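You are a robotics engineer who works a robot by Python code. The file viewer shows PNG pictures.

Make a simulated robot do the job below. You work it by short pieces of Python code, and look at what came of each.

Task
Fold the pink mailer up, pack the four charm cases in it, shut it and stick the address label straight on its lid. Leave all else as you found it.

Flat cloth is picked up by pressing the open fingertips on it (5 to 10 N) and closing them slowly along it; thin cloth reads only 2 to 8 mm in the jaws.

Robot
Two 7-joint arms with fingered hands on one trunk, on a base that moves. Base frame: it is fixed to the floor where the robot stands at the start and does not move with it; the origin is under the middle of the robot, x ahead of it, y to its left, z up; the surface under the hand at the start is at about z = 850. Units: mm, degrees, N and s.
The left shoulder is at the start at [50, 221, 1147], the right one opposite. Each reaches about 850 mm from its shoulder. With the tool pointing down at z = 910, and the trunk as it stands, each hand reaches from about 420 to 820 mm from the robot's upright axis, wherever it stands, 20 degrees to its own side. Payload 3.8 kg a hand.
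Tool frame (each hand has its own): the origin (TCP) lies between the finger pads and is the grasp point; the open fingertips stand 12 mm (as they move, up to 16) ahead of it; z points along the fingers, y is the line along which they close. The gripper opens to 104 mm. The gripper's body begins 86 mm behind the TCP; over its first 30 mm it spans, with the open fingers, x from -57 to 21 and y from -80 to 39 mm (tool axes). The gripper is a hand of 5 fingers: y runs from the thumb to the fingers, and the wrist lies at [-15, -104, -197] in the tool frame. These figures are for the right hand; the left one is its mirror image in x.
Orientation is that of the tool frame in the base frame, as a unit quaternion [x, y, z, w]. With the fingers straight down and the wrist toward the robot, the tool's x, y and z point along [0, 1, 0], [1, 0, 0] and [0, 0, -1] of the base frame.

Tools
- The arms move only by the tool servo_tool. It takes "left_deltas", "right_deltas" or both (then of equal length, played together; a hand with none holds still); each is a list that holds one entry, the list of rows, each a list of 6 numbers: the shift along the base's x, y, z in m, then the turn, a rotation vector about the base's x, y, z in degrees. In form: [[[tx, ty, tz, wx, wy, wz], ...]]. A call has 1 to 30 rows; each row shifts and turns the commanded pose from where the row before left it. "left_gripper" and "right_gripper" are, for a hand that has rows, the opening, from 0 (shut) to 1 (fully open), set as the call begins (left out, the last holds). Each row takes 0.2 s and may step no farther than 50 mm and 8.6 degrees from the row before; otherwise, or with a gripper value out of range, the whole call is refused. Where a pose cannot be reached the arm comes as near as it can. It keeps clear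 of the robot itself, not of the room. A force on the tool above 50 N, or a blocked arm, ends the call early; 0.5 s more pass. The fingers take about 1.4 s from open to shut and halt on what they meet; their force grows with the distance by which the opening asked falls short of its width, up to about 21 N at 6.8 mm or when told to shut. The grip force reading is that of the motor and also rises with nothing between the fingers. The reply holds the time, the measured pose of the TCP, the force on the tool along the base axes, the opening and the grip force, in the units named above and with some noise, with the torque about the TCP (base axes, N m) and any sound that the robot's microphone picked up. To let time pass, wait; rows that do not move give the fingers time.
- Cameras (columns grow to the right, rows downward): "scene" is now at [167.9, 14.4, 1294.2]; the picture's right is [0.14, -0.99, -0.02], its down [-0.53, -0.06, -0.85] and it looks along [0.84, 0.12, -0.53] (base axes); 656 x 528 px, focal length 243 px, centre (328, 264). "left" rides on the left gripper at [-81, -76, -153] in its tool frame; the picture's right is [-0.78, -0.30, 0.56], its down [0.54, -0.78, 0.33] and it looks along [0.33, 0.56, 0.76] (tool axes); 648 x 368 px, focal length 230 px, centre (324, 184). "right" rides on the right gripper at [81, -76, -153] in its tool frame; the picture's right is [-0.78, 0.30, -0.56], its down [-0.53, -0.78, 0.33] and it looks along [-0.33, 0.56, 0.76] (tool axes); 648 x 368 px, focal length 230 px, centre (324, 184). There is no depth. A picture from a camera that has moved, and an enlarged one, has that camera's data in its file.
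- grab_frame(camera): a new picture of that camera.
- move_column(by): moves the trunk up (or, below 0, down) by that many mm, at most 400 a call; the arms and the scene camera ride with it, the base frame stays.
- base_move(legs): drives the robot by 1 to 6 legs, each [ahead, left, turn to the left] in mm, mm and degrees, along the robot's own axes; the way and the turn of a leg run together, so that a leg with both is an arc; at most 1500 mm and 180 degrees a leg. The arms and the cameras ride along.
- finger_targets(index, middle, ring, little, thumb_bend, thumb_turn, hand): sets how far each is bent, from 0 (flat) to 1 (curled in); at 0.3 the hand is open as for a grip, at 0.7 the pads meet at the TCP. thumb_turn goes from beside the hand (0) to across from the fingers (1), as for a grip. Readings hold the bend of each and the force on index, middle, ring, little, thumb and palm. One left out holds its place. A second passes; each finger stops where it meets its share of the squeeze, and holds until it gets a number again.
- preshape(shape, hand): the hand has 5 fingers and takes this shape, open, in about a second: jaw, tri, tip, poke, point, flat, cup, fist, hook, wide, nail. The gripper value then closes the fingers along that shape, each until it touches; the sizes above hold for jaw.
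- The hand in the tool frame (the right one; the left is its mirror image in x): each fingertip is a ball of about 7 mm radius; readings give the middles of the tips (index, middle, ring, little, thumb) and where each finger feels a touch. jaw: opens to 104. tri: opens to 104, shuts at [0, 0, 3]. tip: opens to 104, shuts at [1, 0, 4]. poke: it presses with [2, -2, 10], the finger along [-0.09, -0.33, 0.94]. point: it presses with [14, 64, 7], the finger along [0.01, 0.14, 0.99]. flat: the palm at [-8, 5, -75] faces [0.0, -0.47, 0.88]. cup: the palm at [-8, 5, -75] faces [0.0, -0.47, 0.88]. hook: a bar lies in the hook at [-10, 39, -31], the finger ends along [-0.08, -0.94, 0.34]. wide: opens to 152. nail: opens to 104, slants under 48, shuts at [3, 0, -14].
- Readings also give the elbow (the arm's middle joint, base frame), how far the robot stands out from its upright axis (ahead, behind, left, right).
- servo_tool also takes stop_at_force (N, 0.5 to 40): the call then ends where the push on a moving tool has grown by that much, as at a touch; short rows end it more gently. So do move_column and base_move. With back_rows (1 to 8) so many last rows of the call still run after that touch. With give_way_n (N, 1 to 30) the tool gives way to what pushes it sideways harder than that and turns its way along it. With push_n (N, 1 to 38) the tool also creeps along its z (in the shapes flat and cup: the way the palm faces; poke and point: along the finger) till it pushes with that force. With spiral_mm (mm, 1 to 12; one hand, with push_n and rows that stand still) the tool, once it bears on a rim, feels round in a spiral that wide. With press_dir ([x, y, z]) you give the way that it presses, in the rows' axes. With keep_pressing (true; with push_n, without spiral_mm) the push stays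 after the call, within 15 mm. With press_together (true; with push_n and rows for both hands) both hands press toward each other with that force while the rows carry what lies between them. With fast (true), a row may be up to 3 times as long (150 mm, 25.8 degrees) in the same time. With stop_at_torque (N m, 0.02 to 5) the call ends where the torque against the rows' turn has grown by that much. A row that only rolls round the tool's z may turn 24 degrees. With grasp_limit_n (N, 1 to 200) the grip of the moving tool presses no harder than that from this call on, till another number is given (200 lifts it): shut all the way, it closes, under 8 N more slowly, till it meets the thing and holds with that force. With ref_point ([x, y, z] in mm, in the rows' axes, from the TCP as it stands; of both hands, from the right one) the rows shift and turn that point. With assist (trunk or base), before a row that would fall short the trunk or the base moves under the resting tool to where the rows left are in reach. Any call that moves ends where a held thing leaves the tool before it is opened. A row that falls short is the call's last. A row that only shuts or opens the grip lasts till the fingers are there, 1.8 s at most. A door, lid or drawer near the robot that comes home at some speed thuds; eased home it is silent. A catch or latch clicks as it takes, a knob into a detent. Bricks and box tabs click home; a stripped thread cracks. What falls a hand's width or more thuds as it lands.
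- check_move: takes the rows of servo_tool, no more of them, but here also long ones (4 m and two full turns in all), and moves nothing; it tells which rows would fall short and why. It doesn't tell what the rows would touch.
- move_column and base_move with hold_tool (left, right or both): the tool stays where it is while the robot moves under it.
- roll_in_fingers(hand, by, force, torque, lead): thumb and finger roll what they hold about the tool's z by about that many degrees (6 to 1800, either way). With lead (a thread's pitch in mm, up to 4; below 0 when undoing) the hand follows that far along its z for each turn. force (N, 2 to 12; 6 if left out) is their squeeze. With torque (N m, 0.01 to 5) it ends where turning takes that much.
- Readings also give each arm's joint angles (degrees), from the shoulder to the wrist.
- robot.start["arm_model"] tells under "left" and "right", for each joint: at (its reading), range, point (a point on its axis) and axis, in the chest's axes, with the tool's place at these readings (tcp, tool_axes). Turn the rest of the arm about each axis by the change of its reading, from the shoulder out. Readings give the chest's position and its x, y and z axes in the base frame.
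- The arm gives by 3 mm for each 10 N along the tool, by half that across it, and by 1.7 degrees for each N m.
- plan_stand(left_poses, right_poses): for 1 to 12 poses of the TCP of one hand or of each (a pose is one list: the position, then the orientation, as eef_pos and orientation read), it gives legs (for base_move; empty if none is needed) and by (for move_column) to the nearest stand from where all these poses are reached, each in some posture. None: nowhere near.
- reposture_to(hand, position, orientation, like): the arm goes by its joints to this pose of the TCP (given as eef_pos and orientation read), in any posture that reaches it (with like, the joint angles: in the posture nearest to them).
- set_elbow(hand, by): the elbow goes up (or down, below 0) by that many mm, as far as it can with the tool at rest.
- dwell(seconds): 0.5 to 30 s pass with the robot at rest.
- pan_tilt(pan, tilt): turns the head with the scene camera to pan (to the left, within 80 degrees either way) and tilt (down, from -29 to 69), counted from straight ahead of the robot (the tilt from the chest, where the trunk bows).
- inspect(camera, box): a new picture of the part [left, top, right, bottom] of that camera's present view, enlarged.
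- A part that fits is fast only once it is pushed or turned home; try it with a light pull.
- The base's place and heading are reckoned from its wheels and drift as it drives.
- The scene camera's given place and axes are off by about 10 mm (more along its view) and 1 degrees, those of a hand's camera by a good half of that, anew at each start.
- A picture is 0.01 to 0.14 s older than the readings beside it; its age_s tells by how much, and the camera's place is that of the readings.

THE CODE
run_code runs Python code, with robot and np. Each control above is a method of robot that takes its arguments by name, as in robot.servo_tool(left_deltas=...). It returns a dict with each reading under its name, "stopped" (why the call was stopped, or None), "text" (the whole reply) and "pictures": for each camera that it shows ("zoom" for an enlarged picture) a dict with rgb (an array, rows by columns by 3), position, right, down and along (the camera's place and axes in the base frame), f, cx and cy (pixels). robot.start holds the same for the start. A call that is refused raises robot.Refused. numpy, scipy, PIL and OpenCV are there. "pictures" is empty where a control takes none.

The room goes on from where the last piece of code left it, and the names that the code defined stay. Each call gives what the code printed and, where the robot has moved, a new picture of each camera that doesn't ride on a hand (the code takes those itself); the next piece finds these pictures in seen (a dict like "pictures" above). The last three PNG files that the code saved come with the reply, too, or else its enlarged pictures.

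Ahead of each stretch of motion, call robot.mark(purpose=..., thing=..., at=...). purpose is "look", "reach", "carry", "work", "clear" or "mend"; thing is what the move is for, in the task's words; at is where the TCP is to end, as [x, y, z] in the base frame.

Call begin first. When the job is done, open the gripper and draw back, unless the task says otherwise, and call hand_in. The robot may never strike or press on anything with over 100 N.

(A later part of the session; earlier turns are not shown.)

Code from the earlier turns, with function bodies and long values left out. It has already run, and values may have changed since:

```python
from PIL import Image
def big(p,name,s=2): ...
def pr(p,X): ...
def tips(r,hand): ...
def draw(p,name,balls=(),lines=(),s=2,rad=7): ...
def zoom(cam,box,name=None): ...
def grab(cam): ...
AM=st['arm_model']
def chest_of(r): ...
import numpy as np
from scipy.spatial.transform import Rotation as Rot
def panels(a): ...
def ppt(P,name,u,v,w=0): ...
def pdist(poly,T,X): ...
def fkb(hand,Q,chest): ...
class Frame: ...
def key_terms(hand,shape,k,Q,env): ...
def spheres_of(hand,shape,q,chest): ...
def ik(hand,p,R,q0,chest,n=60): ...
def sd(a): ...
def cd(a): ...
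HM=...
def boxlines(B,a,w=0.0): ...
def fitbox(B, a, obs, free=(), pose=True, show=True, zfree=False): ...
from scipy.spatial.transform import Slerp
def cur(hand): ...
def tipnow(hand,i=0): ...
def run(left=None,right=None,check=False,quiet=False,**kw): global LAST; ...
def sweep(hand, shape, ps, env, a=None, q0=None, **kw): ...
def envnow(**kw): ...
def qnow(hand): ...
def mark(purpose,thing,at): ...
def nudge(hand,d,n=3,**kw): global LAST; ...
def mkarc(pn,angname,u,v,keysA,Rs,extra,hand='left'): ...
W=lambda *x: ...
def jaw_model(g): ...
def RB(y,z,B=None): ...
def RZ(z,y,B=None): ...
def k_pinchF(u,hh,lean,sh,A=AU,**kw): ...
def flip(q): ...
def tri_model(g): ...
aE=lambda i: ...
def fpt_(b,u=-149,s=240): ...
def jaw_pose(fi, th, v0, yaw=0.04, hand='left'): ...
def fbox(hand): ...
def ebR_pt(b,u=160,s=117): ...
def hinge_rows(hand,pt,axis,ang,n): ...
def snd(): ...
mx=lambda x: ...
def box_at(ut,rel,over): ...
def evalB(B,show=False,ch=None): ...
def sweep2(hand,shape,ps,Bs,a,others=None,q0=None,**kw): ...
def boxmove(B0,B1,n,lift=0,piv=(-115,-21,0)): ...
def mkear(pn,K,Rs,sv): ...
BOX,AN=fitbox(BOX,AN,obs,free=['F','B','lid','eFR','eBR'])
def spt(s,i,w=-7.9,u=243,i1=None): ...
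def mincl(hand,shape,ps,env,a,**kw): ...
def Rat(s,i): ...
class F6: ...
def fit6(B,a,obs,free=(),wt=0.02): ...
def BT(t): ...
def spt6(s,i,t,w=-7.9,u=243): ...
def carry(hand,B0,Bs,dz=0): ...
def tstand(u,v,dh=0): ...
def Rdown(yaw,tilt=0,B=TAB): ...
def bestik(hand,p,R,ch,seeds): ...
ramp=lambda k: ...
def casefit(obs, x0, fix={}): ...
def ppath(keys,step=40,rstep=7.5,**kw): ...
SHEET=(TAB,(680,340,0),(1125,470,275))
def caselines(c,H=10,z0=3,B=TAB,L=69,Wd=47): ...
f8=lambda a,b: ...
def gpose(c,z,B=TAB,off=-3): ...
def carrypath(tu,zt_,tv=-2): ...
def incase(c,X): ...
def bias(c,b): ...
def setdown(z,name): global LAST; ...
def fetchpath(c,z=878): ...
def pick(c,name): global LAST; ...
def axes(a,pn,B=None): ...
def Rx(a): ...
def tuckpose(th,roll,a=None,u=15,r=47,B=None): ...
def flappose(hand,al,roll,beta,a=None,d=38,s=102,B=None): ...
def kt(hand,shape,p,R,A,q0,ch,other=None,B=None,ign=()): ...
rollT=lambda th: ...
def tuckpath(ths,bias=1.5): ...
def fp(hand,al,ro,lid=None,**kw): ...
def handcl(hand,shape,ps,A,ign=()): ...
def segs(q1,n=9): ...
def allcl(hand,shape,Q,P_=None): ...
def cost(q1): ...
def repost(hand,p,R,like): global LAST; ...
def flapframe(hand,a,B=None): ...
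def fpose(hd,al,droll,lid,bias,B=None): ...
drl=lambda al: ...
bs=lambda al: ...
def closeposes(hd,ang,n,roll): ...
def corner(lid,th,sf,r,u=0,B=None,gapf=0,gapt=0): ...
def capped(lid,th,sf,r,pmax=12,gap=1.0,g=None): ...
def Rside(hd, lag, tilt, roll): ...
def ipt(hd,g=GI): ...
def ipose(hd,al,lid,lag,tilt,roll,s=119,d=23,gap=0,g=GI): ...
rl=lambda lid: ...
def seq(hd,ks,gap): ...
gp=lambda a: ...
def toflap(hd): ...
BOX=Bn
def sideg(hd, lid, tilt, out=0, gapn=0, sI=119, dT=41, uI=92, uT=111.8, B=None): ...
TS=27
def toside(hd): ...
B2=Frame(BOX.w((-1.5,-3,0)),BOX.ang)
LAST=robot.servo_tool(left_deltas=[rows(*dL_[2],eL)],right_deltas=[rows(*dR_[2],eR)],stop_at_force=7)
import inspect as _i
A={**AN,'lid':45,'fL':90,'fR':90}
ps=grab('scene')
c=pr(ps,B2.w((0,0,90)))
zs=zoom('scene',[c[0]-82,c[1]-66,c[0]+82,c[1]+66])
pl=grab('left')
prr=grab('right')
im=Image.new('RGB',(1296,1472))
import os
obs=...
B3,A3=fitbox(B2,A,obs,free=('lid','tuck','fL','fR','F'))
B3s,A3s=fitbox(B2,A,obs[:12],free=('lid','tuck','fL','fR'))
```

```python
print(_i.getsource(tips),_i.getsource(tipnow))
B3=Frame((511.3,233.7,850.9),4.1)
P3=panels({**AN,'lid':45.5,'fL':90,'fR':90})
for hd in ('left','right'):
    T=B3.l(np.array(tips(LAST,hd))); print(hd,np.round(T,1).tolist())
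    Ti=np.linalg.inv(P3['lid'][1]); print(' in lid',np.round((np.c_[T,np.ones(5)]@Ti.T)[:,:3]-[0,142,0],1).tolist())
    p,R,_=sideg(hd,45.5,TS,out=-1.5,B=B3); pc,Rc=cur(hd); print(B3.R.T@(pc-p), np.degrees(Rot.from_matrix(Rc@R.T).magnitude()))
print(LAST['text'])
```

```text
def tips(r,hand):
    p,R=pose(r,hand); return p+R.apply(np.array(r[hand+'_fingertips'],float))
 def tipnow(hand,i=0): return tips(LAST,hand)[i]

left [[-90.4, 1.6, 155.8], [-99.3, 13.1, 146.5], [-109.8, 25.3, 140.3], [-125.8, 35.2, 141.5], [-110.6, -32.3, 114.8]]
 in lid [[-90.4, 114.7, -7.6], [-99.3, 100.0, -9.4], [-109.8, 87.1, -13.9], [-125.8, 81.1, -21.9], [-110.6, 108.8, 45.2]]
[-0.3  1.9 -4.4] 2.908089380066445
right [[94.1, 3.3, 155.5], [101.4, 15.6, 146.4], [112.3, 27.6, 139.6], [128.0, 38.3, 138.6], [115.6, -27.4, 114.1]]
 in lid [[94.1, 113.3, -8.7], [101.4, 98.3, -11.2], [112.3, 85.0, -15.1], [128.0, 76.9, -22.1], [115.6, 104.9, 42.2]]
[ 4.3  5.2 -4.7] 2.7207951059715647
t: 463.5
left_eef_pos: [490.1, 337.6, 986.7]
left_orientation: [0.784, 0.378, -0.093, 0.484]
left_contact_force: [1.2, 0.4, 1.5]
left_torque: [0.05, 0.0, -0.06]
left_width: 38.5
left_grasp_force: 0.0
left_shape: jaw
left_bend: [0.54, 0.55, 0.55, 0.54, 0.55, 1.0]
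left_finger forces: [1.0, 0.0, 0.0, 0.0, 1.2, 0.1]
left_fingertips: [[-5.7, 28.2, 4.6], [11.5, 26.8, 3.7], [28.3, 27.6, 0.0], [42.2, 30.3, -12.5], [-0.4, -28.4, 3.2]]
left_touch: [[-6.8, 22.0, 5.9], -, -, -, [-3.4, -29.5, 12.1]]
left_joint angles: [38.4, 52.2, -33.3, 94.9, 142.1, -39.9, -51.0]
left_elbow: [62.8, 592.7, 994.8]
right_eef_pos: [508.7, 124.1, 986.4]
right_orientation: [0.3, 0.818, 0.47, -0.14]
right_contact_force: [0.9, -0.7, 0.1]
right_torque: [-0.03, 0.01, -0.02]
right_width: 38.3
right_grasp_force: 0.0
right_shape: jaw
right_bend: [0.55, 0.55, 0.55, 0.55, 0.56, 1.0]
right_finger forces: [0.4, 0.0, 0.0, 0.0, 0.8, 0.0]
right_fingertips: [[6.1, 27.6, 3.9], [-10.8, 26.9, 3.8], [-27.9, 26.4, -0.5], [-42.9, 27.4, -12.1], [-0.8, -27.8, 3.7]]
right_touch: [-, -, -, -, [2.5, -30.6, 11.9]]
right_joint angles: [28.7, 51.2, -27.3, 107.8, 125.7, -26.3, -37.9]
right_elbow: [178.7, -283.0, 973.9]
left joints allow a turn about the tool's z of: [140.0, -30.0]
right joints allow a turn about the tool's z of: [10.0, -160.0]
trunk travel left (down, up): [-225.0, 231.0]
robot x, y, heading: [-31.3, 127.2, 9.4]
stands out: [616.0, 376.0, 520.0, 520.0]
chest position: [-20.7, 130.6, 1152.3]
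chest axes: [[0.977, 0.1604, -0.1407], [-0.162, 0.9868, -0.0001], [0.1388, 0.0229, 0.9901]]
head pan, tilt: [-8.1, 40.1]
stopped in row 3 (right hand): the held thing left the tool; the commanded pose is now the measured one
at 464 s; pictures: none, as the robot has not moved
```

```python
BOX=B3; AN.update(lid=45.5,fL=90,fR=90,tuck=44)
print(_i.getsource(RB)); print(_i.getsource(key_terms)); print(list(HM)); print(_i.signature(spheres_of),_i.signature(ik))
HP=(0,75.8,68)
ch=chest_of(LAST)
arcL=hinge_rows('left',HP,(1,0,0),14.5,6); arcR=hinge_rows('right',HP,(1,0,0),14.5,6)
aa=lambda i:{**AN,'lid':45.5+14.5*(i+1)/6}
for hd,ps in (('left',arcL),('right',arcR)):
    print(hd,handcl(hd,'j38' if 'j38' in HM else 'j40',ps,aa)); print(BOX.l(ps[-1][0]+ps[-1][1]@np.array(LAST[hd+'_fingertips'][4])),BOX.l(ps[-1][0]+ps[-1][1]@np.array(LAST[hd+'_fingertips'][0])))
    qs=sweep(hd,'j38' if 'j38' in HM else 'j40',ps,envnow(obst=[SHEET]),aa,ignore=('lid','fL','fR'))
    globals()['q60'+hd[0]]=qs[-1]
```

```text
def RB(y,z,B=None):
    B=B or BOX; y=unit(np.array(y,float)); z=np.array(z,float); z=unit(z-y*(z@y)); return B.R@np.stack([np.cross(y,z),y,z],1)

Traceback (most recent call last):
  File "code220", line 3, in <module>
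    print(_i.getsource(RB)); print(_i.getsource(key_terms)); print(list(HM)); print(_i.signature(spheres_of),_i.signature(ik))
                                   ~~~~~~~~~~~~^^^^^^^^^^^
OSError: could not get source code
at 464 s; pictures: none, as the robot has not moved
```

```python
s=open('lib2.py').read()+open('lib.py').read()
import re
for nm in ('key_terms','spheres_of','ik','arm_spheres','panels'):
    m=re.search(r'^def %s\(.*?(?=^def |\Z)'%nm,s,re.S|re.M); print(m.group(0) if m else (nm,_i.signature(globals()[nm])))
print(list(HM))
HP=(0,75.8,68)
ch=chest_of(LAST)
arcL=hinge_rows('left',HP,(1,0,0),14.5,6); arcR=hinge_rows('right',HP,(1,0,0),14.5,6)
aa=lambda i:{**AN,'lid':45.5+14.5*(i+1)/6}
for hd,ps in (('left',arcL),('right',arcR)):
    print(hd,handcl(hd,'j38' if 'j38' in HM else 'j40',ps,aa)); print(BOX.l(ps[-1][0]+ps[-1][1]@np.array(LAST[hd+'_fingertips'][4])),BOX.l(ps[-1][0]+ps[-1][1]@np.array(LAST[hd+'_fingertips'][0])))
    qs=sweep(hd,'j38' if 'j38' in HM else 'j40',ps,envnow(obst=[SHEET]),aa,ignore=('lid','fL','fR'))
    globals()['q60'+hd[0]]=qs[-1]
```

```text
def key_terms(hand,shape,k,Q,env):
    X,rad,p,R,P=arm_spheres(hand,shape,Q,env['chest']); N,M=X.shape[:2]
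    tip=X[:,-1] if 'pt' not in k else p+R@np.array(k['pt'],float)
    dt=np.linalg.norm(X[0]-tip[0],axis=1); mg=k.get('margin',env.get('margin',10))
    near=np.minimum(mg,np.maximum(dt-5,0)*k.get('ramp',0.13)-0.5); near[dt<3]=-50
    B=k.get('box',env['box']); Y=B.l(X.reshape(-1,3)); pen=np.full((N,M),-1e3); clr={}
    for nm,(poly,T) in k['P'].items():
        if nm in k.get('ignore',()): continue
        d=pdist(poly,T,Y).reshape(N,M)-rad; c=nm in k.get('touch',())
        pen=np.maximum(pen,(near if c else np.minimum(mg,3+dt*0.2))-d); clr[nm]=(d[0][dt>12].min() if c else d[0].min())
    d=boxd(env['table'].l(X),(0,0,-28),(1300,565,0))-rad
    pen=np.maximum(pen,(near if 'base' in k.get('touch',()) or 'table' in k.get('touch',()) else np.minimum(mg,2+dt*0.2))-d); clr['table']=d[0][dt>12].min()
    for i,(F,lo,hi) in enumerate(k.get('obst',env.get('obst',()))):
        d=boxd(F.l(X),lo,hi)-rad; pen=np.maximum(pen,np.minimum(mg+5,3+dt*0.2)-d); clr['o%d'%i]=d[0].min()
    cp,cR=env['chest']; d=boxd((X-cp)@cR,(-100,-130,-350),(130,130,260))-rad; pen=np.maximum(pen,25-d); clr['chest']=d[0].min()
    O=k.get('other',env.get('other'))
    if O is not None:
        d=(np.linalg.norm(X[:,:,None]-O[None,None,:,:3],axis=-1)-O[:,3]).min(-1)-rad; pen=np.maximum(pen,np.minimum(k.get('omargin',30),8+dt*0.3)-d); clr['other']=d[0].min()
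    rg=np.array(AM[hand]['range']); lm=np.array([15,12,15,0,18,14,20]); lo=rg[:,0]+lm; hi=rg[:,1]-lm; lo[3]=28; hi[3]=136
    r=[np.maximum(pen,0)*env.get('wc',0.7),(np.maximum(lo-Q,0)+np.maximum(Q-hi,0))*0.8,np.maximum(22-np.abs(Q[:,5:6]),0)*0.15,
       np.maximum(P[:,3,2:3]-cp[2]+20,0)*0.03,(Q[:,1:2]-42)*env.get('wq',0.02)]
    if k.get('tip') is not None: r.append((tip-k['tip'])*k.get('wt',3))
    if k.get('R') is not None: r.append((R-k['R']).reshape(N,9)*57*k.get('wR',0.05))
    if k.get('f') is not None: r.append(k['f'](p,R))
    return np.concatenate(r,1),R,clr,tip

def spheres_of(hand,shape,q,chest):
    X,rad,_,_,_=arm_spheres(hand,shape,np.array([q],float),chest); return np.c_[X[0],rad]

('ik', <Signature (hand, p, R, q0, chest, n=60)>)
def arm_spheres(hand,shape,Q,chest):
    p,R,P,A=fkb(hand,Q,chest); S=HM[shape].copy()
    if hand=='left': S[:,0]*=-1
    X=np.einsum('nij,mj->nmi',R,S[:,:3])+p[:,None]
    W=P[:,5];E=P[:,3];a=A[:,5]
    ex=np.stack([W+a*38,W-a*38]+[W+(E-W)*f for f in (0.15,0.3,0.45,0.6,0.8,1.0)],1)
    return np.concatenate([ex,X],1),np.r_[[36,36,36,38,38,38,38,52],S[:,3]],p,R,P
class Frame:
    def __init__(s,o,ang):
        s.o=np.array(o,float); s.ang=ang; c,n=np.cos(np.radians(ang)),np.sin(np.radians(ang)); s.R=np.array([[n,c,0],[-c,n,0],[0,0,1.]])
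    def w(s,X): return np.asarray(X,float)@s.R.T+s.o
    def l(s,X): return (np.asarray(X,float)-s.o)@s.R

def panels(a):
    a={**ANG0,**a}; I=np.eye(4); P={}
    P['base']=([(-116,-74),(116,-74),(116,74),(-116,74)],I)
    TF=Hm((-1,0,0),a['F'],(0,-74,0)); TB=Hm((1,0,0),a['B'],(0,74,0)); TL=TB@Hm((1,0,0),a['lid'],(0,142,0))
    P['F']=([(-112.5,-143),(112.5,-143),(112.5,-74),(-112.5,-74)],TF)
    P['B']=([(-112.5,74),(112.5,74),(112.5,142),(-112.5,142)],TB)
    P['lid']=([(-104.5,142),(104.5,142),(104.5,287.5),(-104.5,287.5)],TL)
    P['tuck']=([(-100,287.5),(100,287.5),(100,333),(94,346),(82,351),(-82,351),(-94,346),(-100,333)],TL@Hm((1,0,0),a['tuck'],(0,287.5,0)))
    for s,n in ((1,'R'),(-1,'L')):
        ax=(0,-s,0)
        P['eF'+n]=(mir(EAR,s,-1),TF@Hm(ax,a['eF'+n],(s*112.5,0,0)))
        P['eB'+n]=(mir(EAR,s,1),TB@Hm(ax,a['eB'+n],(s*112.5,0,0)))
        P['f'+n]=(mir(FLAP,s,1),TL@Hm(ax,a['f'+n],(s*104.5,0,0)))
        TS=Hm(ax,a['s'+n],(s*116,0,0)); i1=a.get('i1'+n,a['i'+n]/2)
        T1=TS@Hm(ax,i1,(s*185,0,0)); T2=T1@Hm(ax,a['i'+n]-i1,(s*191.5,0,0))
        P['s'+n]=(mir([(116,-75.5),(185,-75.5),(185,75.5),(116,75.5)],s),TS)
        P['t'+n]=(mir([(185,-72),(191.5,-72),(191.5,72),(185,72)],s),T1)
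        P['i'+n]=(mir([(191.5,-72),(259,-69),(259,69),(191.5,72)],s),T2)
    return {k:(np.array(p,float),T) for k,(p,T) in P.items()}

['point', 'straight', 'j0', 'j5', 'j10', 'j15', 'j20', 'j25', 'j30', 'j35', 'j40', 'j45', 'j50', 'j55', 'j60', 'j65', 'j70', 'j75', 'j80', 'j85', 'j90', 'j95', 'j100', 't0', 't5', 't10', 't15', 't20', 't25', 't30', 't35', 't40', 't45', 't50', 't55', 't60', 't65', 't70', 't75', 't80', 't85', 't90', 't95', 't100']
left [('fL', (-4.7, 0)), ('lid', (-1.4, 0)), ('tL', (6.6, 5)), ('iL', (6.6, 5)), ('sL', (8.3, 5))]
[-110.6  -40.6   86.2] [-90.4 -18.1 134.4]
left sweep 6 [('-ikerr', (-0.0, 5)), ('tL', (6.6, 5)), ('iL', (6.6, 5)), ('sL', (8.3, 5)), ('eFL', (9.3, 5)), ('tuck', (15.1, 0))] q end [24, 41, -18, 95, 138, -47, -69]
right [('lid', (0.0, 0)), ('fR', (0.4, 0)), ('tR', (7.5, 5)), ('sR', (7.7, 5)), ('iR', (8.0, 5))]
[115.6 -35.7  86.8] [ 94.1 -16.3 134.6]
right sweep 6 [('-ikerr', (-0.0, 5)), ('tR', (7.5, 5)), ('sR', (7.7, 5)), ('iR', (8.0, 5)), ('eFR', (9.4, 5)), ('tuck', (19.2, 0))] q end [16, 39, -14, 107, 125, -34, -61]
at 464 s; pictures: none, as the robot has not moved
```

```python
def easef(n):
    w=np.ones(n); w[0]=w[-1]=0.5; return np.cumsum(w)/w.sum()
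def arc(hand,ang,n,shift=(0,0,0),pt=HP):
    pc,Rc=cur(hand); ax=BOX.R@np.array([1.,0,0]); o=BOX.w(pt); out=[]
    for f in easef(n):
        r=Rot.from_rotvec(np.radians(ang*f)*ax); out.append((o+r.apply(pc-o)+f*(BOX.R@np.array(shift,float)),r.as_matrix()@Rc))
    return out
aL=arc('left',14.5,7,(-1,0,0)); aR=arc('right',14.5,7,(-1,0,0))
mark('work','lid of the pink mailer',aR[-1][0])
run(aL,aR)
AN['lid']=60
def look(name='a.png',A=None,c=(0,0,70),half=82):
    ps=grab('scene'); c=pr(ps,BOX.w(c)); z=zoom('scene',[c[0]-half,c[1]-half*.805,c[0]+half,c[1]+half*.805]); draw(z,name,lines=boxlines(BOX,A or AN)); return z
def hands(A=None,name='c.png',lines=True):
    pl=grab('left'); pr_=grab('right'); L=boxlines(BOX,A or AN) if lines else []
    draw(pl,'/tmp/l.png',lines=L); draw(pr_,'/tmp/r.png',lines=L)
    im=Image.new('RGB',(1296,1472)); im.paste(Image.open('/tmp/l.png'),(0,0)); im.paste(Image.open('/tmp/r.png'),(0,736)); im.save(name); return pl,pr_
zs=look(); pl,prr=hands()
```

```text
t 465.5 stopped None [('left_touch', [[-6.6, 21.0, 4.7], None, None, None, [-3.3, -21.8, 11.0]]), ('right_touch', [[6.7, 21.1, 6.5], None, None, None, [4.3, -31.9, 12.0]])]
  left tip(box) [-91.  -19.7 133.2] F [0.1, 1.2, 1.2] ff [2.5, 0.1, 0.1, 0.1, 1.9, 0.0] w 36.3 q [26, 44, -20, 95, 142, -46, -71]
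  right tip(box) [ 96.  -16.2 132.9] F [-0.6, -1.1, 0.4] ff [0.7, 0.0, 0.0, 0.0, 0.8, 0.1] w 39.1 q [16, 41, -16, 108, 127, -32, -62]
  extra: ['left_touch: [[-6.6, 21.0, 4.7], -, -, -, [-3.3, -21.8, 11.0]]', 'right_touch: [[6.7, 21.1, 6.5], -, -, -, [4.3, -31.9, 12.0]]', "left joints allow a turn about the tool's z of: [130.0, -40.0]", "right joints allow a turn about the tool's z of: [30.0, -150.0]"]
at 466 s; pictures: scene, l.png, r.png, c.png
```

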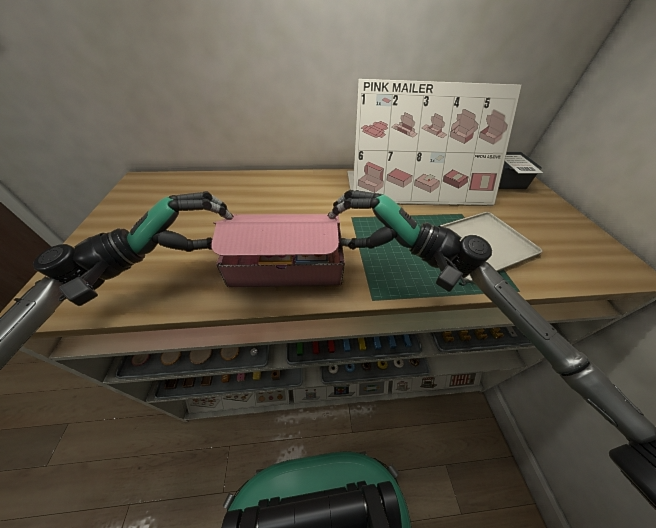

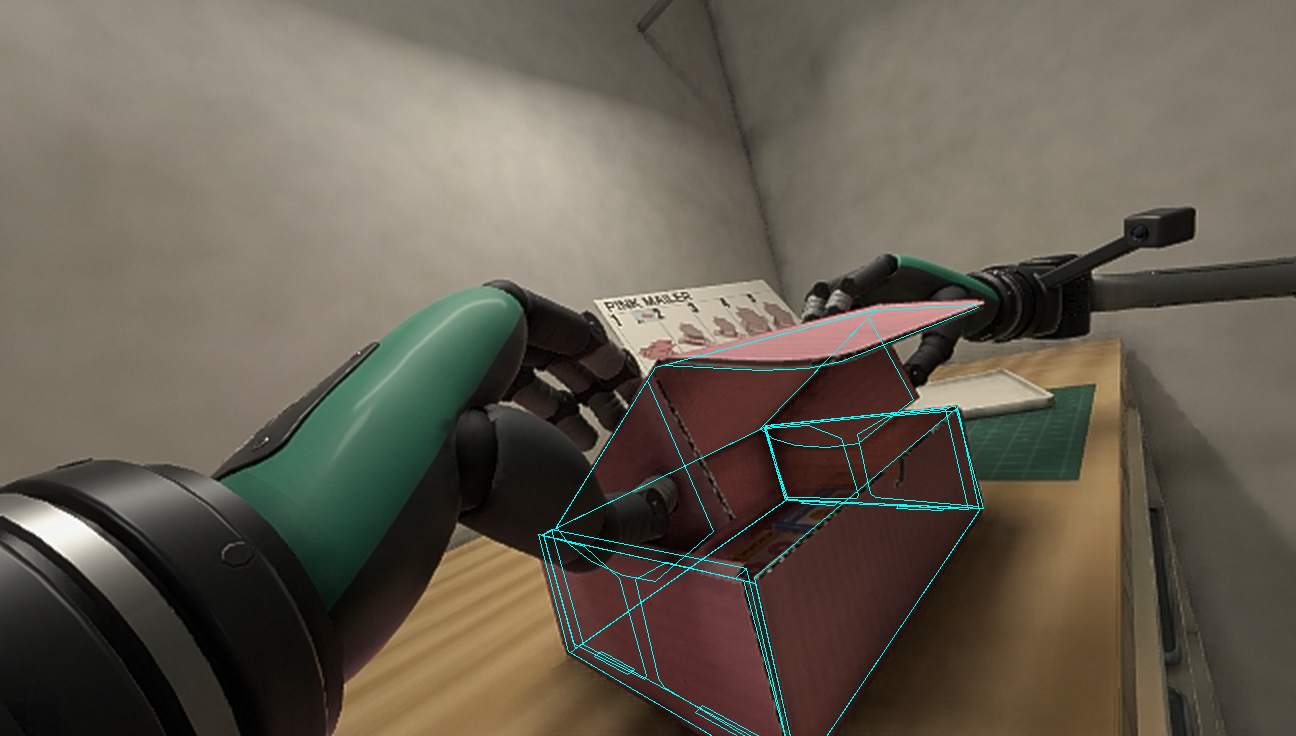

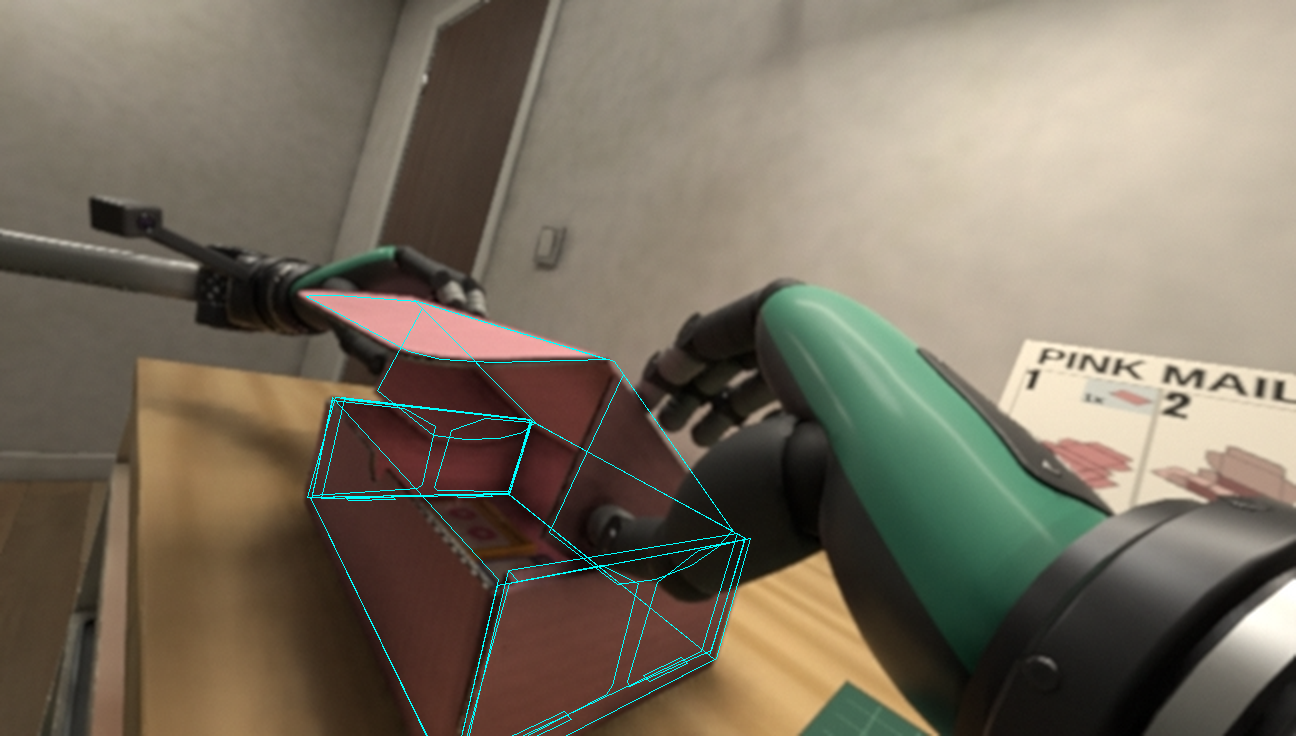

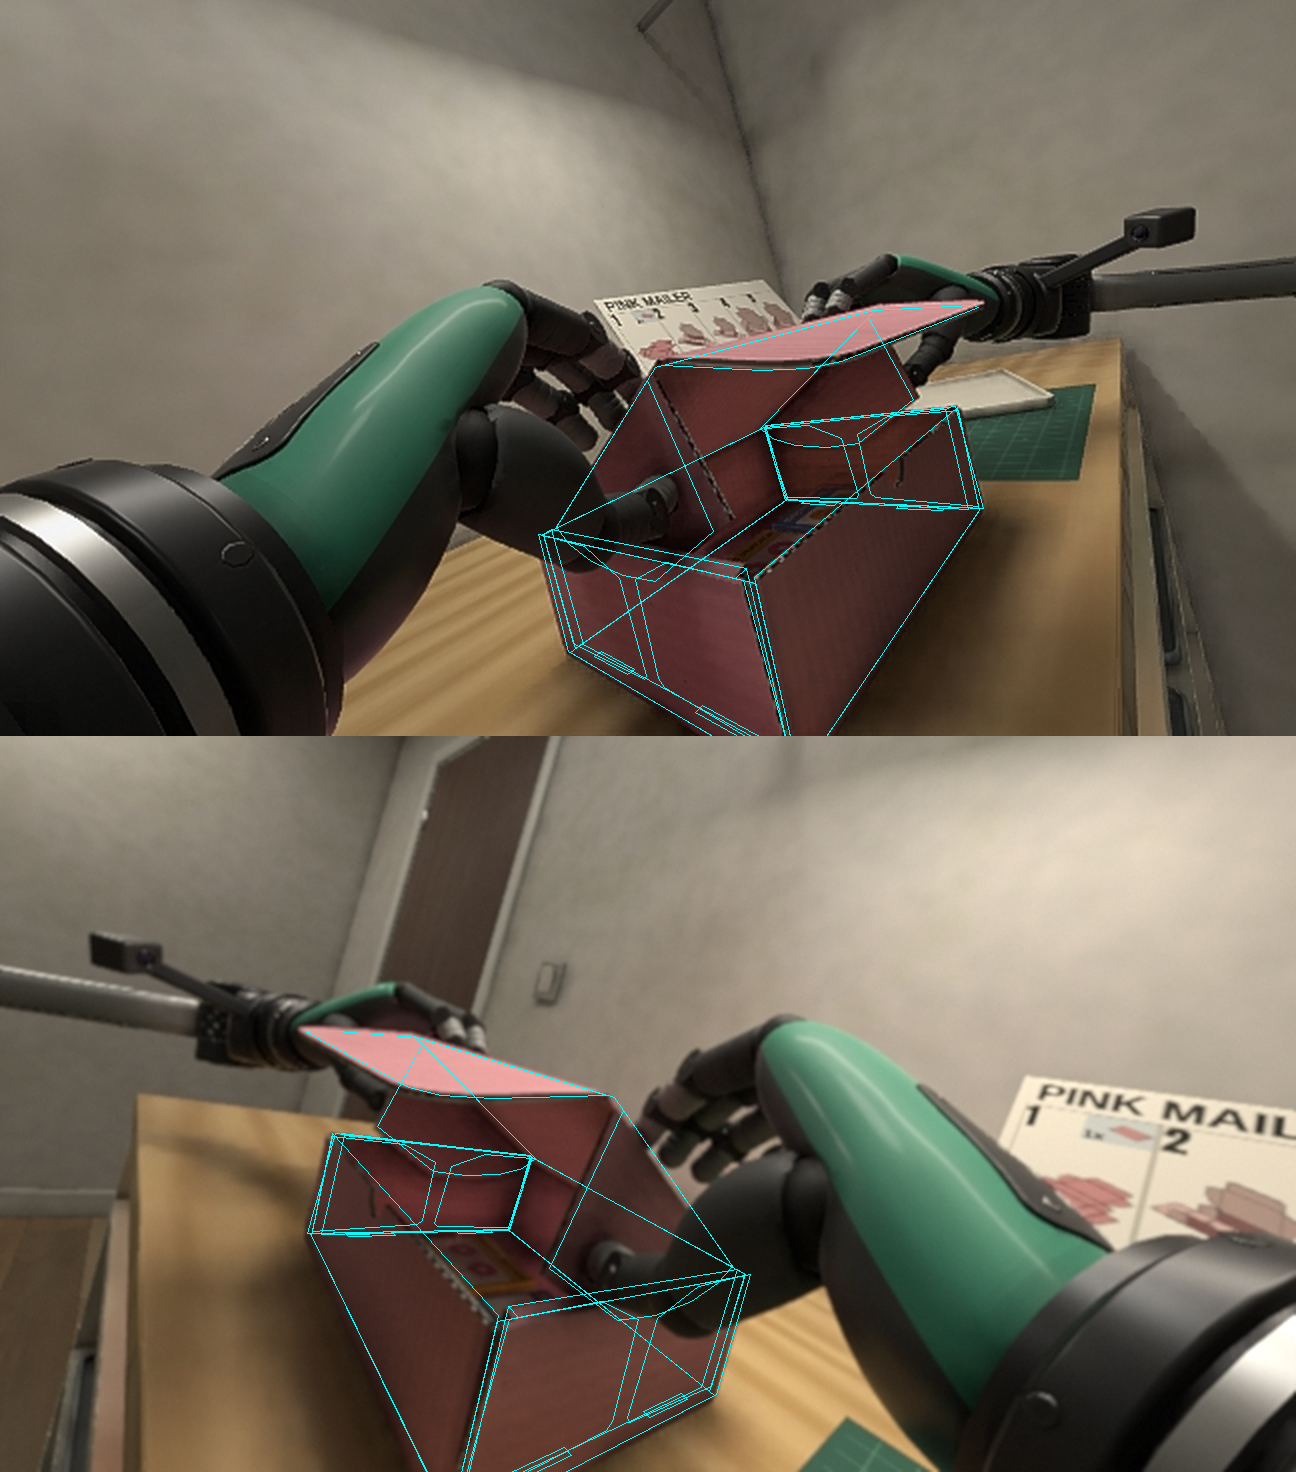

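```python
draw(zs,'a.png',lines=boxlines(BOX,AN))
ch=chest_of(LAST)
def cg(lid,th,r,g,u=0,tilt=40,gapf=0.5,gapt=0,yaw=0):
    # right hand: thumb on the tuck's outside, index on the lid's top; hand leans to the right by tilt
    A={**AN,'lid':lid,'tuck':th}; P=panels(A); T=ppt(P,'tuck',u,287.5+r,-8.3-gapt)
    a=np.array([6,7+52*g,4.0]); b=np.array([-0.5,-8-52*g,3.5]); n=-P['lid'][1][:3,2]; o=ppt(P,'lid',0,142,0)
    def mk(pit):
        M=Rot.from_euler('x',pit,degrees=True).as_matrix()@Rot.from_euler('z',yaw,degrees=True).as_matrix(); y=M@[0,1,0]; z=M@[-sd(tilt),0,-cd(tilt)]; return np.stack([np.cross(y,z),y,z],1)
    f=lambda pit:(T+mk(pit)@(a-b)-o)@n-8.3-gapf
    pit=brentq(f,-35,75); R=mk(pit); I=T+R@(a-b)
    return BOX.w(T-R@b),BOX.R@R,A,pit,(I-o)@P['lid'][1][:3,1]
from scipy.optimize import brentq
oL=spheres_of('left','j40',qnow('left'),ch)
for tilt in (25,40,55):
  for yaw in (0,15):
    print('tilt',tilt,'yaw',yaw); q=qnow('right')
    for lid,th in ((60,44),(60,60),(60,80),(61,100),(65,104),(71,101)):
        p,R,A,pit,s=cg(lid,th,42,0.5,tilt=tilt,yaw=yaw); q,t=kt('right','j50',p,R,A,q,ch,oL); print('  ',lid,th,'pit %.0f s %.0f'%(pit,s),t)
```

```text
tilt 25 yaw 0
   60 44 pit -5 s 123 [85, 44, -65, 144, 164, 93, -77] e394 chest:50 tuck:219 table:226 lid:236
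   60 60 pit 4 s 121 [26, -23, -18, 121, 164, 97, -157] e22 lid:-9 tuck:-7 chest:-2 fR:29
   60 80 pit 13 s 115 [20, -19, -22, 125, 164, 86, -156] e16 chest:-24 lid:-8 tuck:-7 fR:32
   61 100 pit 18 s 104 [18, -14, -24, 125, 164, 79, -153] e24 chest:-28 tuck:-8 lid:-5 F:27
   65 104 pit 22 s 101 [18, -5, -28, 126, 164, 74, -145] e31 tuck:-8 lid:-1 chest:6 F:21
   71 101 pit 28 s 103 [24, 16, -40, 127, 164, 68, -124] e27 tuck:-8 lid:5 F:13 fR:36
tilt 25 yaw 15
   60 44 pit -3 s 127 [155, 11, -147, 113, 117, -7, 73] e23 lid:-5 tuck:3 other:39 fL:55
   60 60 pit 7 s 126 [163, 0, -147, 120, 164, 12, 31] e91 tuck:5 lid:9 chest:24 fL:36
   60 80 pit 17 s 121 [165, -9, -147, 126, 164, 28, 30] e123 chest:-19 tuck:19 lid:24 fL:42
   61 100 pit 22 s 110 [161, -8, -147, 127, 164, 37, 20] e141 chest:-10 tuck:24 lid:25 fL:39
   65 104 pit 26 s 107 [151, 4, -147, 127, 164, 45, -5] e123 tuck:14 lid:14 fL:31 other:32
   71 101 pit 32 s 109 [104, 40, -113, 129, 164, 59, -66] e99 tuck:5 lid:5 other:51 F:55
tilt 40 yaw 0
   60 44 pit -6 s 122 [159, 9, -147, 121, 164, 9, 48] e93 tuck:4 lid:13 fL:46 other:48
   60 60 pit 3 s 121 [160, 4, -147, 127, 164, 24, 43] e117 tuck:15 lid:24 fL:49 chest:51
   60 80 pit 12 s 115 [155, 7, -147, 129, 164, 38, 28] e127 tuck:20 lid:20 fL:45 other:50
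   61 100 pit 17 s 103 [145, 15, -147, 127, 164, 44, 11] e95 lid:7 tuck:8 other:35 fL:42
   65 104 pit 20 s 100 [125, 35, -135, 127, 164, 50, -20] e73 tuck:12 lid:20 F:40 other:45
   71 101 pit 27 s 103 [85, 48, -100, 127, 164, 53, -53] e45 tuck:-6 lid:7 F:24 fR:32
tilt 40 yaw 15
   60 44 pit -5 s 127 [146, 24, -147, 114, 134, -1, 52] e0 lid:-7 tuck:-2 fR:37 other:51
   60 60 pit 5 s 125 [149, 21, -147, 119, 160, 12, 21] e34 lid:-2 tuck:8 other:37 fL:51
   60 80 pit 15 s 120 [145, 22, -147, 122, 164, 24, 7] e30 lid:1 tuck:11 other:36 fR:51
   61 100 pit 20 s 109 [140, 24, -147, 121, 164, 30, 0] e13 lid:-3 tuck:4 fR:30 F:33
   65 104 pit 24 s 106 [134, 29, -144, 122, 164, 35, -11] e10 lid:-5 tuck:0 F:16 fR:23
   71 101 pit 30 s 109 [119, 39, -132, 124, 164, 40, -32] e12 lid:-2 tuck:-1 F:4 fR:26
tilt 55 yaw 0
   60 44 pit -7 s 122 [146, 27, -147, 123, 164, 17, 36] e37 lid:-8 tuck:1 fR:30 other:51
   60 60 pit 2 s 120 [142, 30, -147, 125, 164, 28, 25] e22 lid:-8 tuck:2 fR:14 other:56
   60 80 pit 11 s 115 [130, 38, -140, 125, 164, 35, 6] e9 lid:-11 tuck:-11 fR:-5 F:41
   61 100 pit 15 s 103 [115, 46, -128, 123, 164, 36, -10] e5 lid:-15 fR:-13 tuck:-11 F:28
   65 104 pit 19 s 100 [95, 51, -110, 123, 164, 36, -26] e1 fR:-16 lid:-15 tuck:-11 F:16
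   71 101 pit 25 s 103 [71, 53, -90, 123, 157, 35, -39] e0 lid:-16 fR:-14 tuck:-10 F:1
tilt 55 yaw 15
   60 44 pit -6 s 126 [72, 50, -69, 114, 76, -37, 72] e0 lid:-10 tuck:-1 fR:8 other:51
   60 60 pit 4 s 125 [53, 45, -50, 117, 62, -42, 65] e0 lid:-8 tuck:-1 fR:5 other:51
   60 80 pit 14 s 120 [45, 43, -45, 118, 54, -39, 59] e0 lid:-10 tuck:-4 fR:0 F:40
   61 100 pit 19 s 109 [43, 42, -45, 116, 50, -34, 55] e0 lid:-11 tuck:-9 fR:-7 F:27
   65 104 pit 23 s 106 [41, 42, -45, 117, 47, -31, 53] e0 lid:-12 tuck:-10 fR:-9 F:16
   71 101 pit 29 s 108 [37, 42, -45, 118, 39, -25, 52] e0 lid:-12 tuck:-9 fR:-7 F:0
at 466 s; pictures: a.png
```

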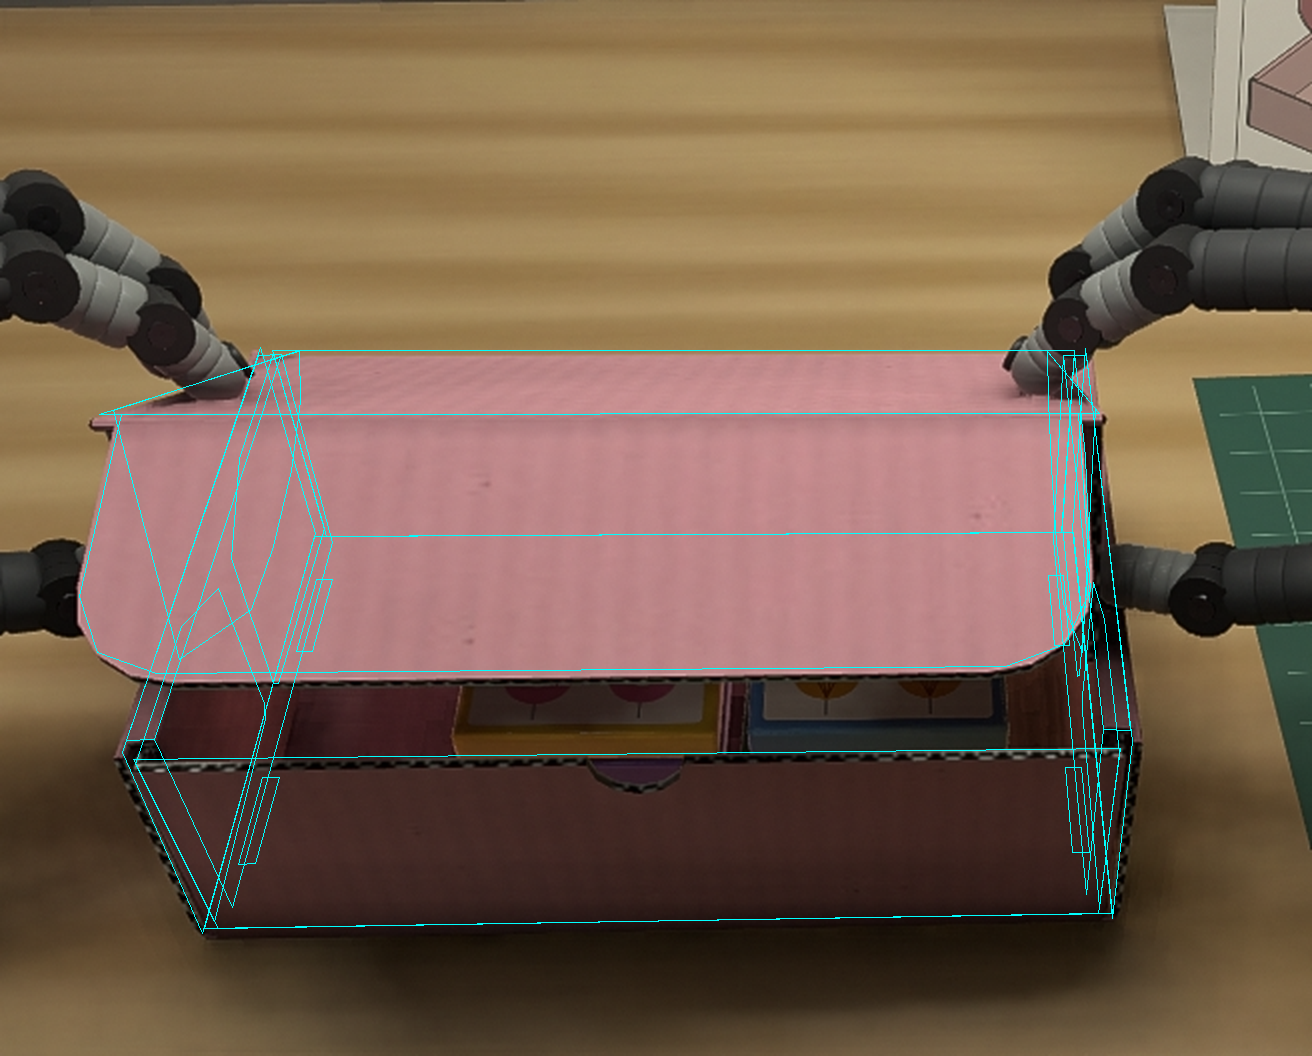

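```python
def cont(hand,p,R,q,p0=None,R0=None):
    if p0 is None:
        pp,RR,_,_=fkb(hand,np.array([q],float),ch); p0,R0=pp[0],RR[0]
    for a,b in ppath([(p0,R0),(p,R)],step=25,rstep=5): q,e=ik(hand,a,b,q,ch,n=14)
    return q
for tilt in (0,8):
  for yaw in (0,15):
    print('tilt',tilt,'yaw',yaw); q=qnow('right')
    for lid,th in ((60,44),(60,60),(60,80),(61,100),(65,104),(71,101)):
        p,R,A,pit,s=cg(lid,th,42,0.5,u=-10,tilt=tilt,yaw=yaw); q=cont('right',p,R,q); q,t=kt('right','j50',p,R,A,q,ch,oL); print('  ',lid,th,'pit %.0f s %.0f'%(pit,s),t)
print(np.round(AM['right']['range']).tolist())
```

```text
tilt 0 yaw 0
   60 44 pit -3 s 123 [90, 18, -73, 104, 50, -102, 80] e0 tuck:-3 lid:-2 other:58 F:64
   60 60 pit 7 s 121 [86, 19, -75, 110, 38, -103, 82] e0 tuck:-3 lid:-2 F:52 other:58
   60 80 pit 16 s 115 [79, 19, -74, 114, 22, -104, 81] e0 tuck:-3 lid:-1 F:38 other:57
   61 100 pit 20 s 104 [72, 18, -72, 114, 11, -103, 77] e0 tuck:-2 lid:-1 F:26 other:56
   65 104 pit 24 s 101 [65, 17, -70, 115, 0, -102, 73] e0 tuck:-2 lid:-1 F:15 other:56
   71 101 pit 30 s 103 [56, 16, -69, 117, -14, -100, 70] e0 tuck:-2 lid:-1 F:-0 other:57
tilt 0 yaw 15
   60 44 pit -1 s 127 [83, 20, -66, 107, 46, -97, 64] e0 tuck:-3 lid:-2 other:42 fL:63
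   60 60 pit 10 s 126 [78, 20, -68, 113, 32, -97, 65] e0 tuck:-3 lid:-2 other:42 F:52
   60 80 pit 20 s 121 [71, 20, -68, 118, 15, -96, 62] e0 tuck:-3 lid:-1 F:38 other:41
   61 100 pit 25 s 110 [65, 20, -68, 118, 5, -94, 60] e0 tuck:-2 lid:-1 F:26 other:40
   65 104 pit 29 s 107 [61, 20, -68, 119, -3, -92, 59] e0 tuck:-2 lid:-1 F:15 other:40
   71 101 pit 35 s 109 [54, 20, -70, 120, -15, -89, 59] e0 tuck:-2 lid:-1 F:-0 other:42
tilt 8 yaw 0
   60 44 pit -3 s 123 [83, 22, -67, 107, 48, -99, 81] e0 lid:-4 tuck:-3 other:58 F:64
   60 60 pit 6 s 121 [79, 23, -68, 114, 35, -99, 82] e0 lid:-4 tuck:-3 F:52 other:58
   60 80 pit 15 s 115 [72, 22, -67, 118, 20, -98, 80] e0 lid:-3 tuck:-2 F:38 other:57
   61 100 pit 20 s 104 [66, 22, -66, 118, 10, -96, 77] e0 lid:-3 tuck:-2 F:26 other:58
   65 104 pit 23 s 101 [61, 22, -66, 119, 2, -95, 76] e0 lid:-3 tuck:-2 F:15 other:58
   71 101 pit 30 s 103 [55, 22, -68, 121, -10, -92, 75] e0 lid:-3 tuck:-2 F:-0 other:59
tilt 8 yaw 15
   60 44 pit -1 s 127 [77, 23, -61, 109, 47, -92, 64] e0 tuck:-3 lid:-2 other:42 fL:63
   60 60 pit 9 s 126 [74, 24, -63, 115, 34, -91, 65] e0 tuck:-3 lid:-2 other:41 F:52
   60 80 pit 19 s 121 [68, 24, -64, 120, 19, -89, 64] e0 tuck:-2 lid:-1 F:38 other:41
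   61 100 pit 24 s 110 [63, 24, -64, 120, 10, -86, 63] e0 tuck:-2 lid:-1 F:26 other:41
   65 104 pit 28 s 107 [59, 25, -65, 121, 3, -84, 62] e0 tuck:-2 lid:-1 F:15 other:41
   71 101 pit 34 s 109 [53, 25, -66, 123, -9, -81, 62] e0 tuck:-2 lid:-1 F:-0 other:44
[[-66.0, 170.0], [-23.0, 147.0], [-147.0, 147.0], [2.0, 144.0], [-164.0, 164.0], [-115.0, 115.0], [-172.0, 172.0]]
at 466 s; pictures: none, as the robot has not moved
```

```python
GC=0.62
pc,Rc=cur('right')
p1,R1,A1,pit,s=cg(60,44,36,GC,u=-10,tilt=4,yaw=8,gapf=3,gapt=4); print(pit,s)
sl=Slerp([0,1],Rot.from_matrix([Rc,R1])); S=lambda f:sl(f).as_matrix(); bw=lambda *d:BOX.R@np.array(d,float)
print(np.degrees(Rot.from_matrix(R1@Rc.T).magnitude()),BOX.l(pc),BOX.l(p1))
keysR=[(pc,Rc),(pc+bw(22,0,16),S(0.04)),(BOX.w((122,-40,165)),S(0.35)),(BOX.w((70,-45,188)),S(0.72)),(p1+bw(6,0,32),S(0.97))]
psR=ppath(keysR,step=30,rstep=7)
qs=sweep('right','j40',psR[1:],envnow(obst=[SHEET],other=oL),AN); print(np.round(qs[::2]).astype(int))
print(handcl('right','j40',psR[2:],AN))
qR=qs[-1]
for lid,th in ((60,44),(60,60),(60,80),(61,100),(65,104),(70,102)):
    p,R,A,pit,s=cg(lid,th,36,GC,u=-10,tilt=4,yaw=8); qR=cont('right',p,R,qR); qR,t=kt('right','j60',p,R,A,qR,ch,oL); print('  ',lid,th,'pit %.0f s %.0f'%(pit,s),t)
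    if th==80: oR=spheres_of('right','j60',qR,ch)
pl_,Rl_=cur('left'); res=[]
for g in (0.4,0.7,1.0):
  for yaw in (15,25,35,45):
    for tilt in (20,35,50):
      for pit in (-15,0,15,30):
        for uI in (-80,-92):
            M=Rot.from_euler('z',-yaw,degrees=True).as_matrix()@Rot.from_euler('x',pit,degrees=True).as_matrix(); R=RB(M@[0,1,0],M@[cd(tilt),0,-sd(tilt)])
            p=BOX.w((uI,84.5,54))-R@ipt('left',g); sh='j%d'%(g*100); c=handcl('left',sh,[(p,R)],AN,ign=('B',)); cB=dict(handcl('left',sh,[(p,R)],AN,ign=[k for k in panels(AN) if k!='B'])).get('B')
            if c[0][1][0]>4 and cB[0]>-1.5: res.append((np.degrees(Rot.from_matrix(R@Rl_.T).magnitude()),g,yaw,tilt,pit,uI,c[:2],cB,p,R))
res.sort(key=lambda x:x[0])
for r in res[:14]:
    q=cont('left',r[-2],r[-1],qnow('left')); print(round(r[0]),r[1:8],kt('left','j%d'%(r[1]*100),r[-2],r[-1],AN,q,ch,oR)[1])
```

```text
-10.798278328479938 107.14849477097565
79.59993656208877 [109.8 -24.7 110.6] [-15.9 -46.3 144.2]
right sweep 12 [('-ikerr', (-0.0, 11)), ('lid', (17.8, 0)), ('fR', (17.8, 0)), ('tuck', (18.5, 5)), ('sR', (34.6, 0)), ('tR', (34.6, 0))] q end [84, 19, -60, 99, 55, -100, 65]
[[ 17  50 -16 113 124 -27 -49]
 [ 40  71 -40 123  89 -15   6]
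 [ 44  63 -34 128  63 -41  36]
 [ 56  49 -36 126  56 -69  46]
 [ 69  35 -45 118  53 -89  55]
 [ 81  22 -56 104  53 -99  63]]
[('tuck', (18.5, 4)), ('lid', (18.9, 3)), ('fR', (22.4, 1)), ('sR', (46.9, 0)), ('tR', (46.9, 0))]
   60 44 pit -11 s 105 [84, 19, -66, 98, 55, -96, 68] e0 tuck:-3 lid:-3 other:47 F:65
   60 60 pit -4 s 102 [81, 20, -66, 103, 47, -96, 69] e0 tuck:-3 lid:-2 other:47 F:54
   60 80 pit 2 s 95 [78, 20, -65, 106, 38, -96, 69] e0 tuck:-3 lid:-2 F:43 other:48
   61 100 pit 6 s 84 [75, 20, -65, 107, 32, -94, 68] e0 lid:-2 tuck:-2 F:32 other:50
   65 104 pit 10 s 82 [71, 20, -65, 110, 26, -94, 68] e0 lid:-2 tuck:-2 F:21 other:49
   70 102 pit 15 s 83 [67, 21, -66, 113, 17, -93, 68] e0 lid:-2 tuck:-2 F:8 other:48
51 (0.4, 45, 35, 15, -92, [('lid', (5.7, 0)), ('sL', (6.5, 0))], (-0.3, 0)) [81, 11, -42, 4, 115, -93, -52] e33 B:-9 lid:-9 fL:-6 iL:-4
51 (0.7, 45, 35, 15, -80, [('lid', (4.1, 0)), ('fL', (8.2, 0))], (0.0, 0)) [79, 12, -41, 7, 115, -93, -51] e27 lid:-10 B:-10 fL:-3 eBL:-0
59 (0.4, 45, 50, 0, -92, [('lid', (4.3, 0)), ('fL', (6.9, 0))], (-0.3, 0)) [87, 9, -42, 6, 94, -89, -45] e9 B:-8 lid:-4 fL:0 iL:5
60 (0.4, 45, 20, 15, -92, [('sL', (5.2, 0)), ('lid', (7.9, 0))], (-0.8, 0)) [78, 11, -40, 3, 120, -98, -45] e60 sL:-10 fL:-10 iL:-9 eBL:-9
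60 (0.7, 45, 20, 15, -80, [('lid', (7.3, 0)), ('table', (9.6, 0))], (-0.3, 0)) [76, 13, -41, 8, 122, -97, -43] e54 lid:-9 iL:-9 B:-9 eBL:-9
60 (0.7, 45, 20, 15, -92, [('eBL', (5.4, 0)), ('sL', (6.9, 0))], (-0.3, 0)) [77, 13, -40, 5, 121, -99, -45] e57 fL:-10 sL:-9 eBL:-9 iL:-9
60 (1.0, 45, 20, 15, -80, [('lid', (6.6, 0)), ('eBL', (6.8, 0))], (1.8, 0)) [77, 12, -38, 2, 119, -100, -47] e49 iL:-10 sL:-9 eBL:-9 fL:-9
63 (0.4, 45, 35, 0, -92, [('lid', (6.7, 0)), ('fL', (9.0, 0))], (-0.7, 0)) [85, 9, -43, 2, 104, -93, -41] e33 lid:-9 B:-9 sL:-6 fL:-6
63 (0.7, 45, 35, 0, -80, [('lid', (4.4, 0)), ('fL', (10.7, 0))], (-0.3, 0)) [83, 11, -44, 7, 106, -94, -39] e27 B:-9 lid:-8 eBL:-1 fL:-0
63 (0.7, 45, 35, 0, -92, [('lid', (4.4, 0)), ('eBL', (5.8, 0))], (-0.3, 0)) [79, 16, -43, 18, 106, -93, -34] e28 B:-9 eBL:-9 fL:-9 lid:-9
67 (0.7, 35, 20, 0, -80, [('lid', (5.1, 0)), ('sL', (6.8, 0))], (-0.2, 0)) [78, 12, -40, 5, 114, -93, -30] e19 B:-9 lid:-9 fL:-4 eBL:-1
70 (0.4, 45, 20, 0, -92, [('lid', (7.9, 0)), ('sL', (7.9, 0))], (-1.0, 0)) [75, 16, -43, 19, 116, -94, -26] e55 sL:-10 tL:-10 eBL:-9 iL:-9
70 (0.7, 45, 20, 0, -80, [('lid', (7.0, 0)), ('table', (8.4, 0))], (-0.5, 0)) [81, 11, -42, 4, 113, -99, -33] e47 fL:-10 iL:-10 eBL:-9 lid:-9
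70 (0.7, 45, 20, 0, -92, [('eBL', (6.3, 0)), ('lid', (7.0, 0))], (-0.5, 0)) [80, 13, -43, 6, 114, -99, -32] e50 sL:-10 iL:-10 fL:-9 eBL:-8
at 466 s; pictures: none, as the robot has not moved
```

```python
_,_,Pj,_=fkb('left',np.array([qnow('left')]),ch); SH=Pj[0,1]; print(BOX.l(SH),np.linalg.norm(Pj[0,3]-SH),np.linalg.norm(Pj[0,5]-Pj[0,3]),np.linalg.norm(Pj[0,5]-SH))
res=[]; PP=panels(AN)
def hc(sh,p,R,hand='left'):
    S=HM[sh].copy()
    if hand=='left': S[:,0]*=-1
    Y=BOX.l(S[:,:3]@R.T+p); d={nm:(pdist(poly,T,Y)-S[:,3]).min() for nm,(poly,T) in PP.items() if nm in ('B','lid','sL','tL','fL','tuck','sR','tR','fR')}; d['table']=(Y[:,2]+0.9-S[:,3]).min(); return d
for g in (0.4,0.7,1.0):
  for yaw in (0,10,20,30,40,50,60):
    for tilt in (10,25,40,55,70,85):
      for pit in (-30,-15,0,15,30):
        for uI in (-70,-85,-100):
            M=Rot.from_euler('z',-yaw,degrees=True).as_matrix()@Rot.from_euler('x',pit,degrees=True).as_matrix(); R=RB(M@[0,1,0],M@[cd(tilt),0,-sd(tilt)])
            p=BOX.w((uI,84.5,54))-R@ipt('left',g); sh='j%d'%(g*100); wd=np.linalg.norm(p+R@[15,-104,-197]-SH)
            if wd>605: continue
            d=hc(sh,p,R); dB=d.pop('B')
            if min(d.values())>3.5 and dB>-1.5: res.append((np.degrees(Rot.from_matrix(R@Rl_.T).magnitude()),g,yaw,tilt,pit,uI,round(wd),round(min(d.values()),1),p,R))
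res.sort(key=lambda x:x[0]); print(len(res))
for uu in (-100,-85,-70):
  for r in [r for r in res if r[5]==uu][:7]:
    q=cont('left',r[-2],r[-1],qnow('left')); print(round(r[0]),r[1:8],kt('left','j%d'%(r[1]*100),r[-2],r[-1],AN,q,ch,oR)[1])
```

```text
[-159.6 -519.6  295.4] 293.5460228753797 329.3530641833862 464.28118797435735
1
92 (0.4, 20, 85, -30, -100, 604, np.float64(4.3)) [86, 11, -57, 40, 63, -93, 1] e0 B:-0 lid:4 sL:5 tL:5
at 466 s; pictures: none, as the robot has not moved
```

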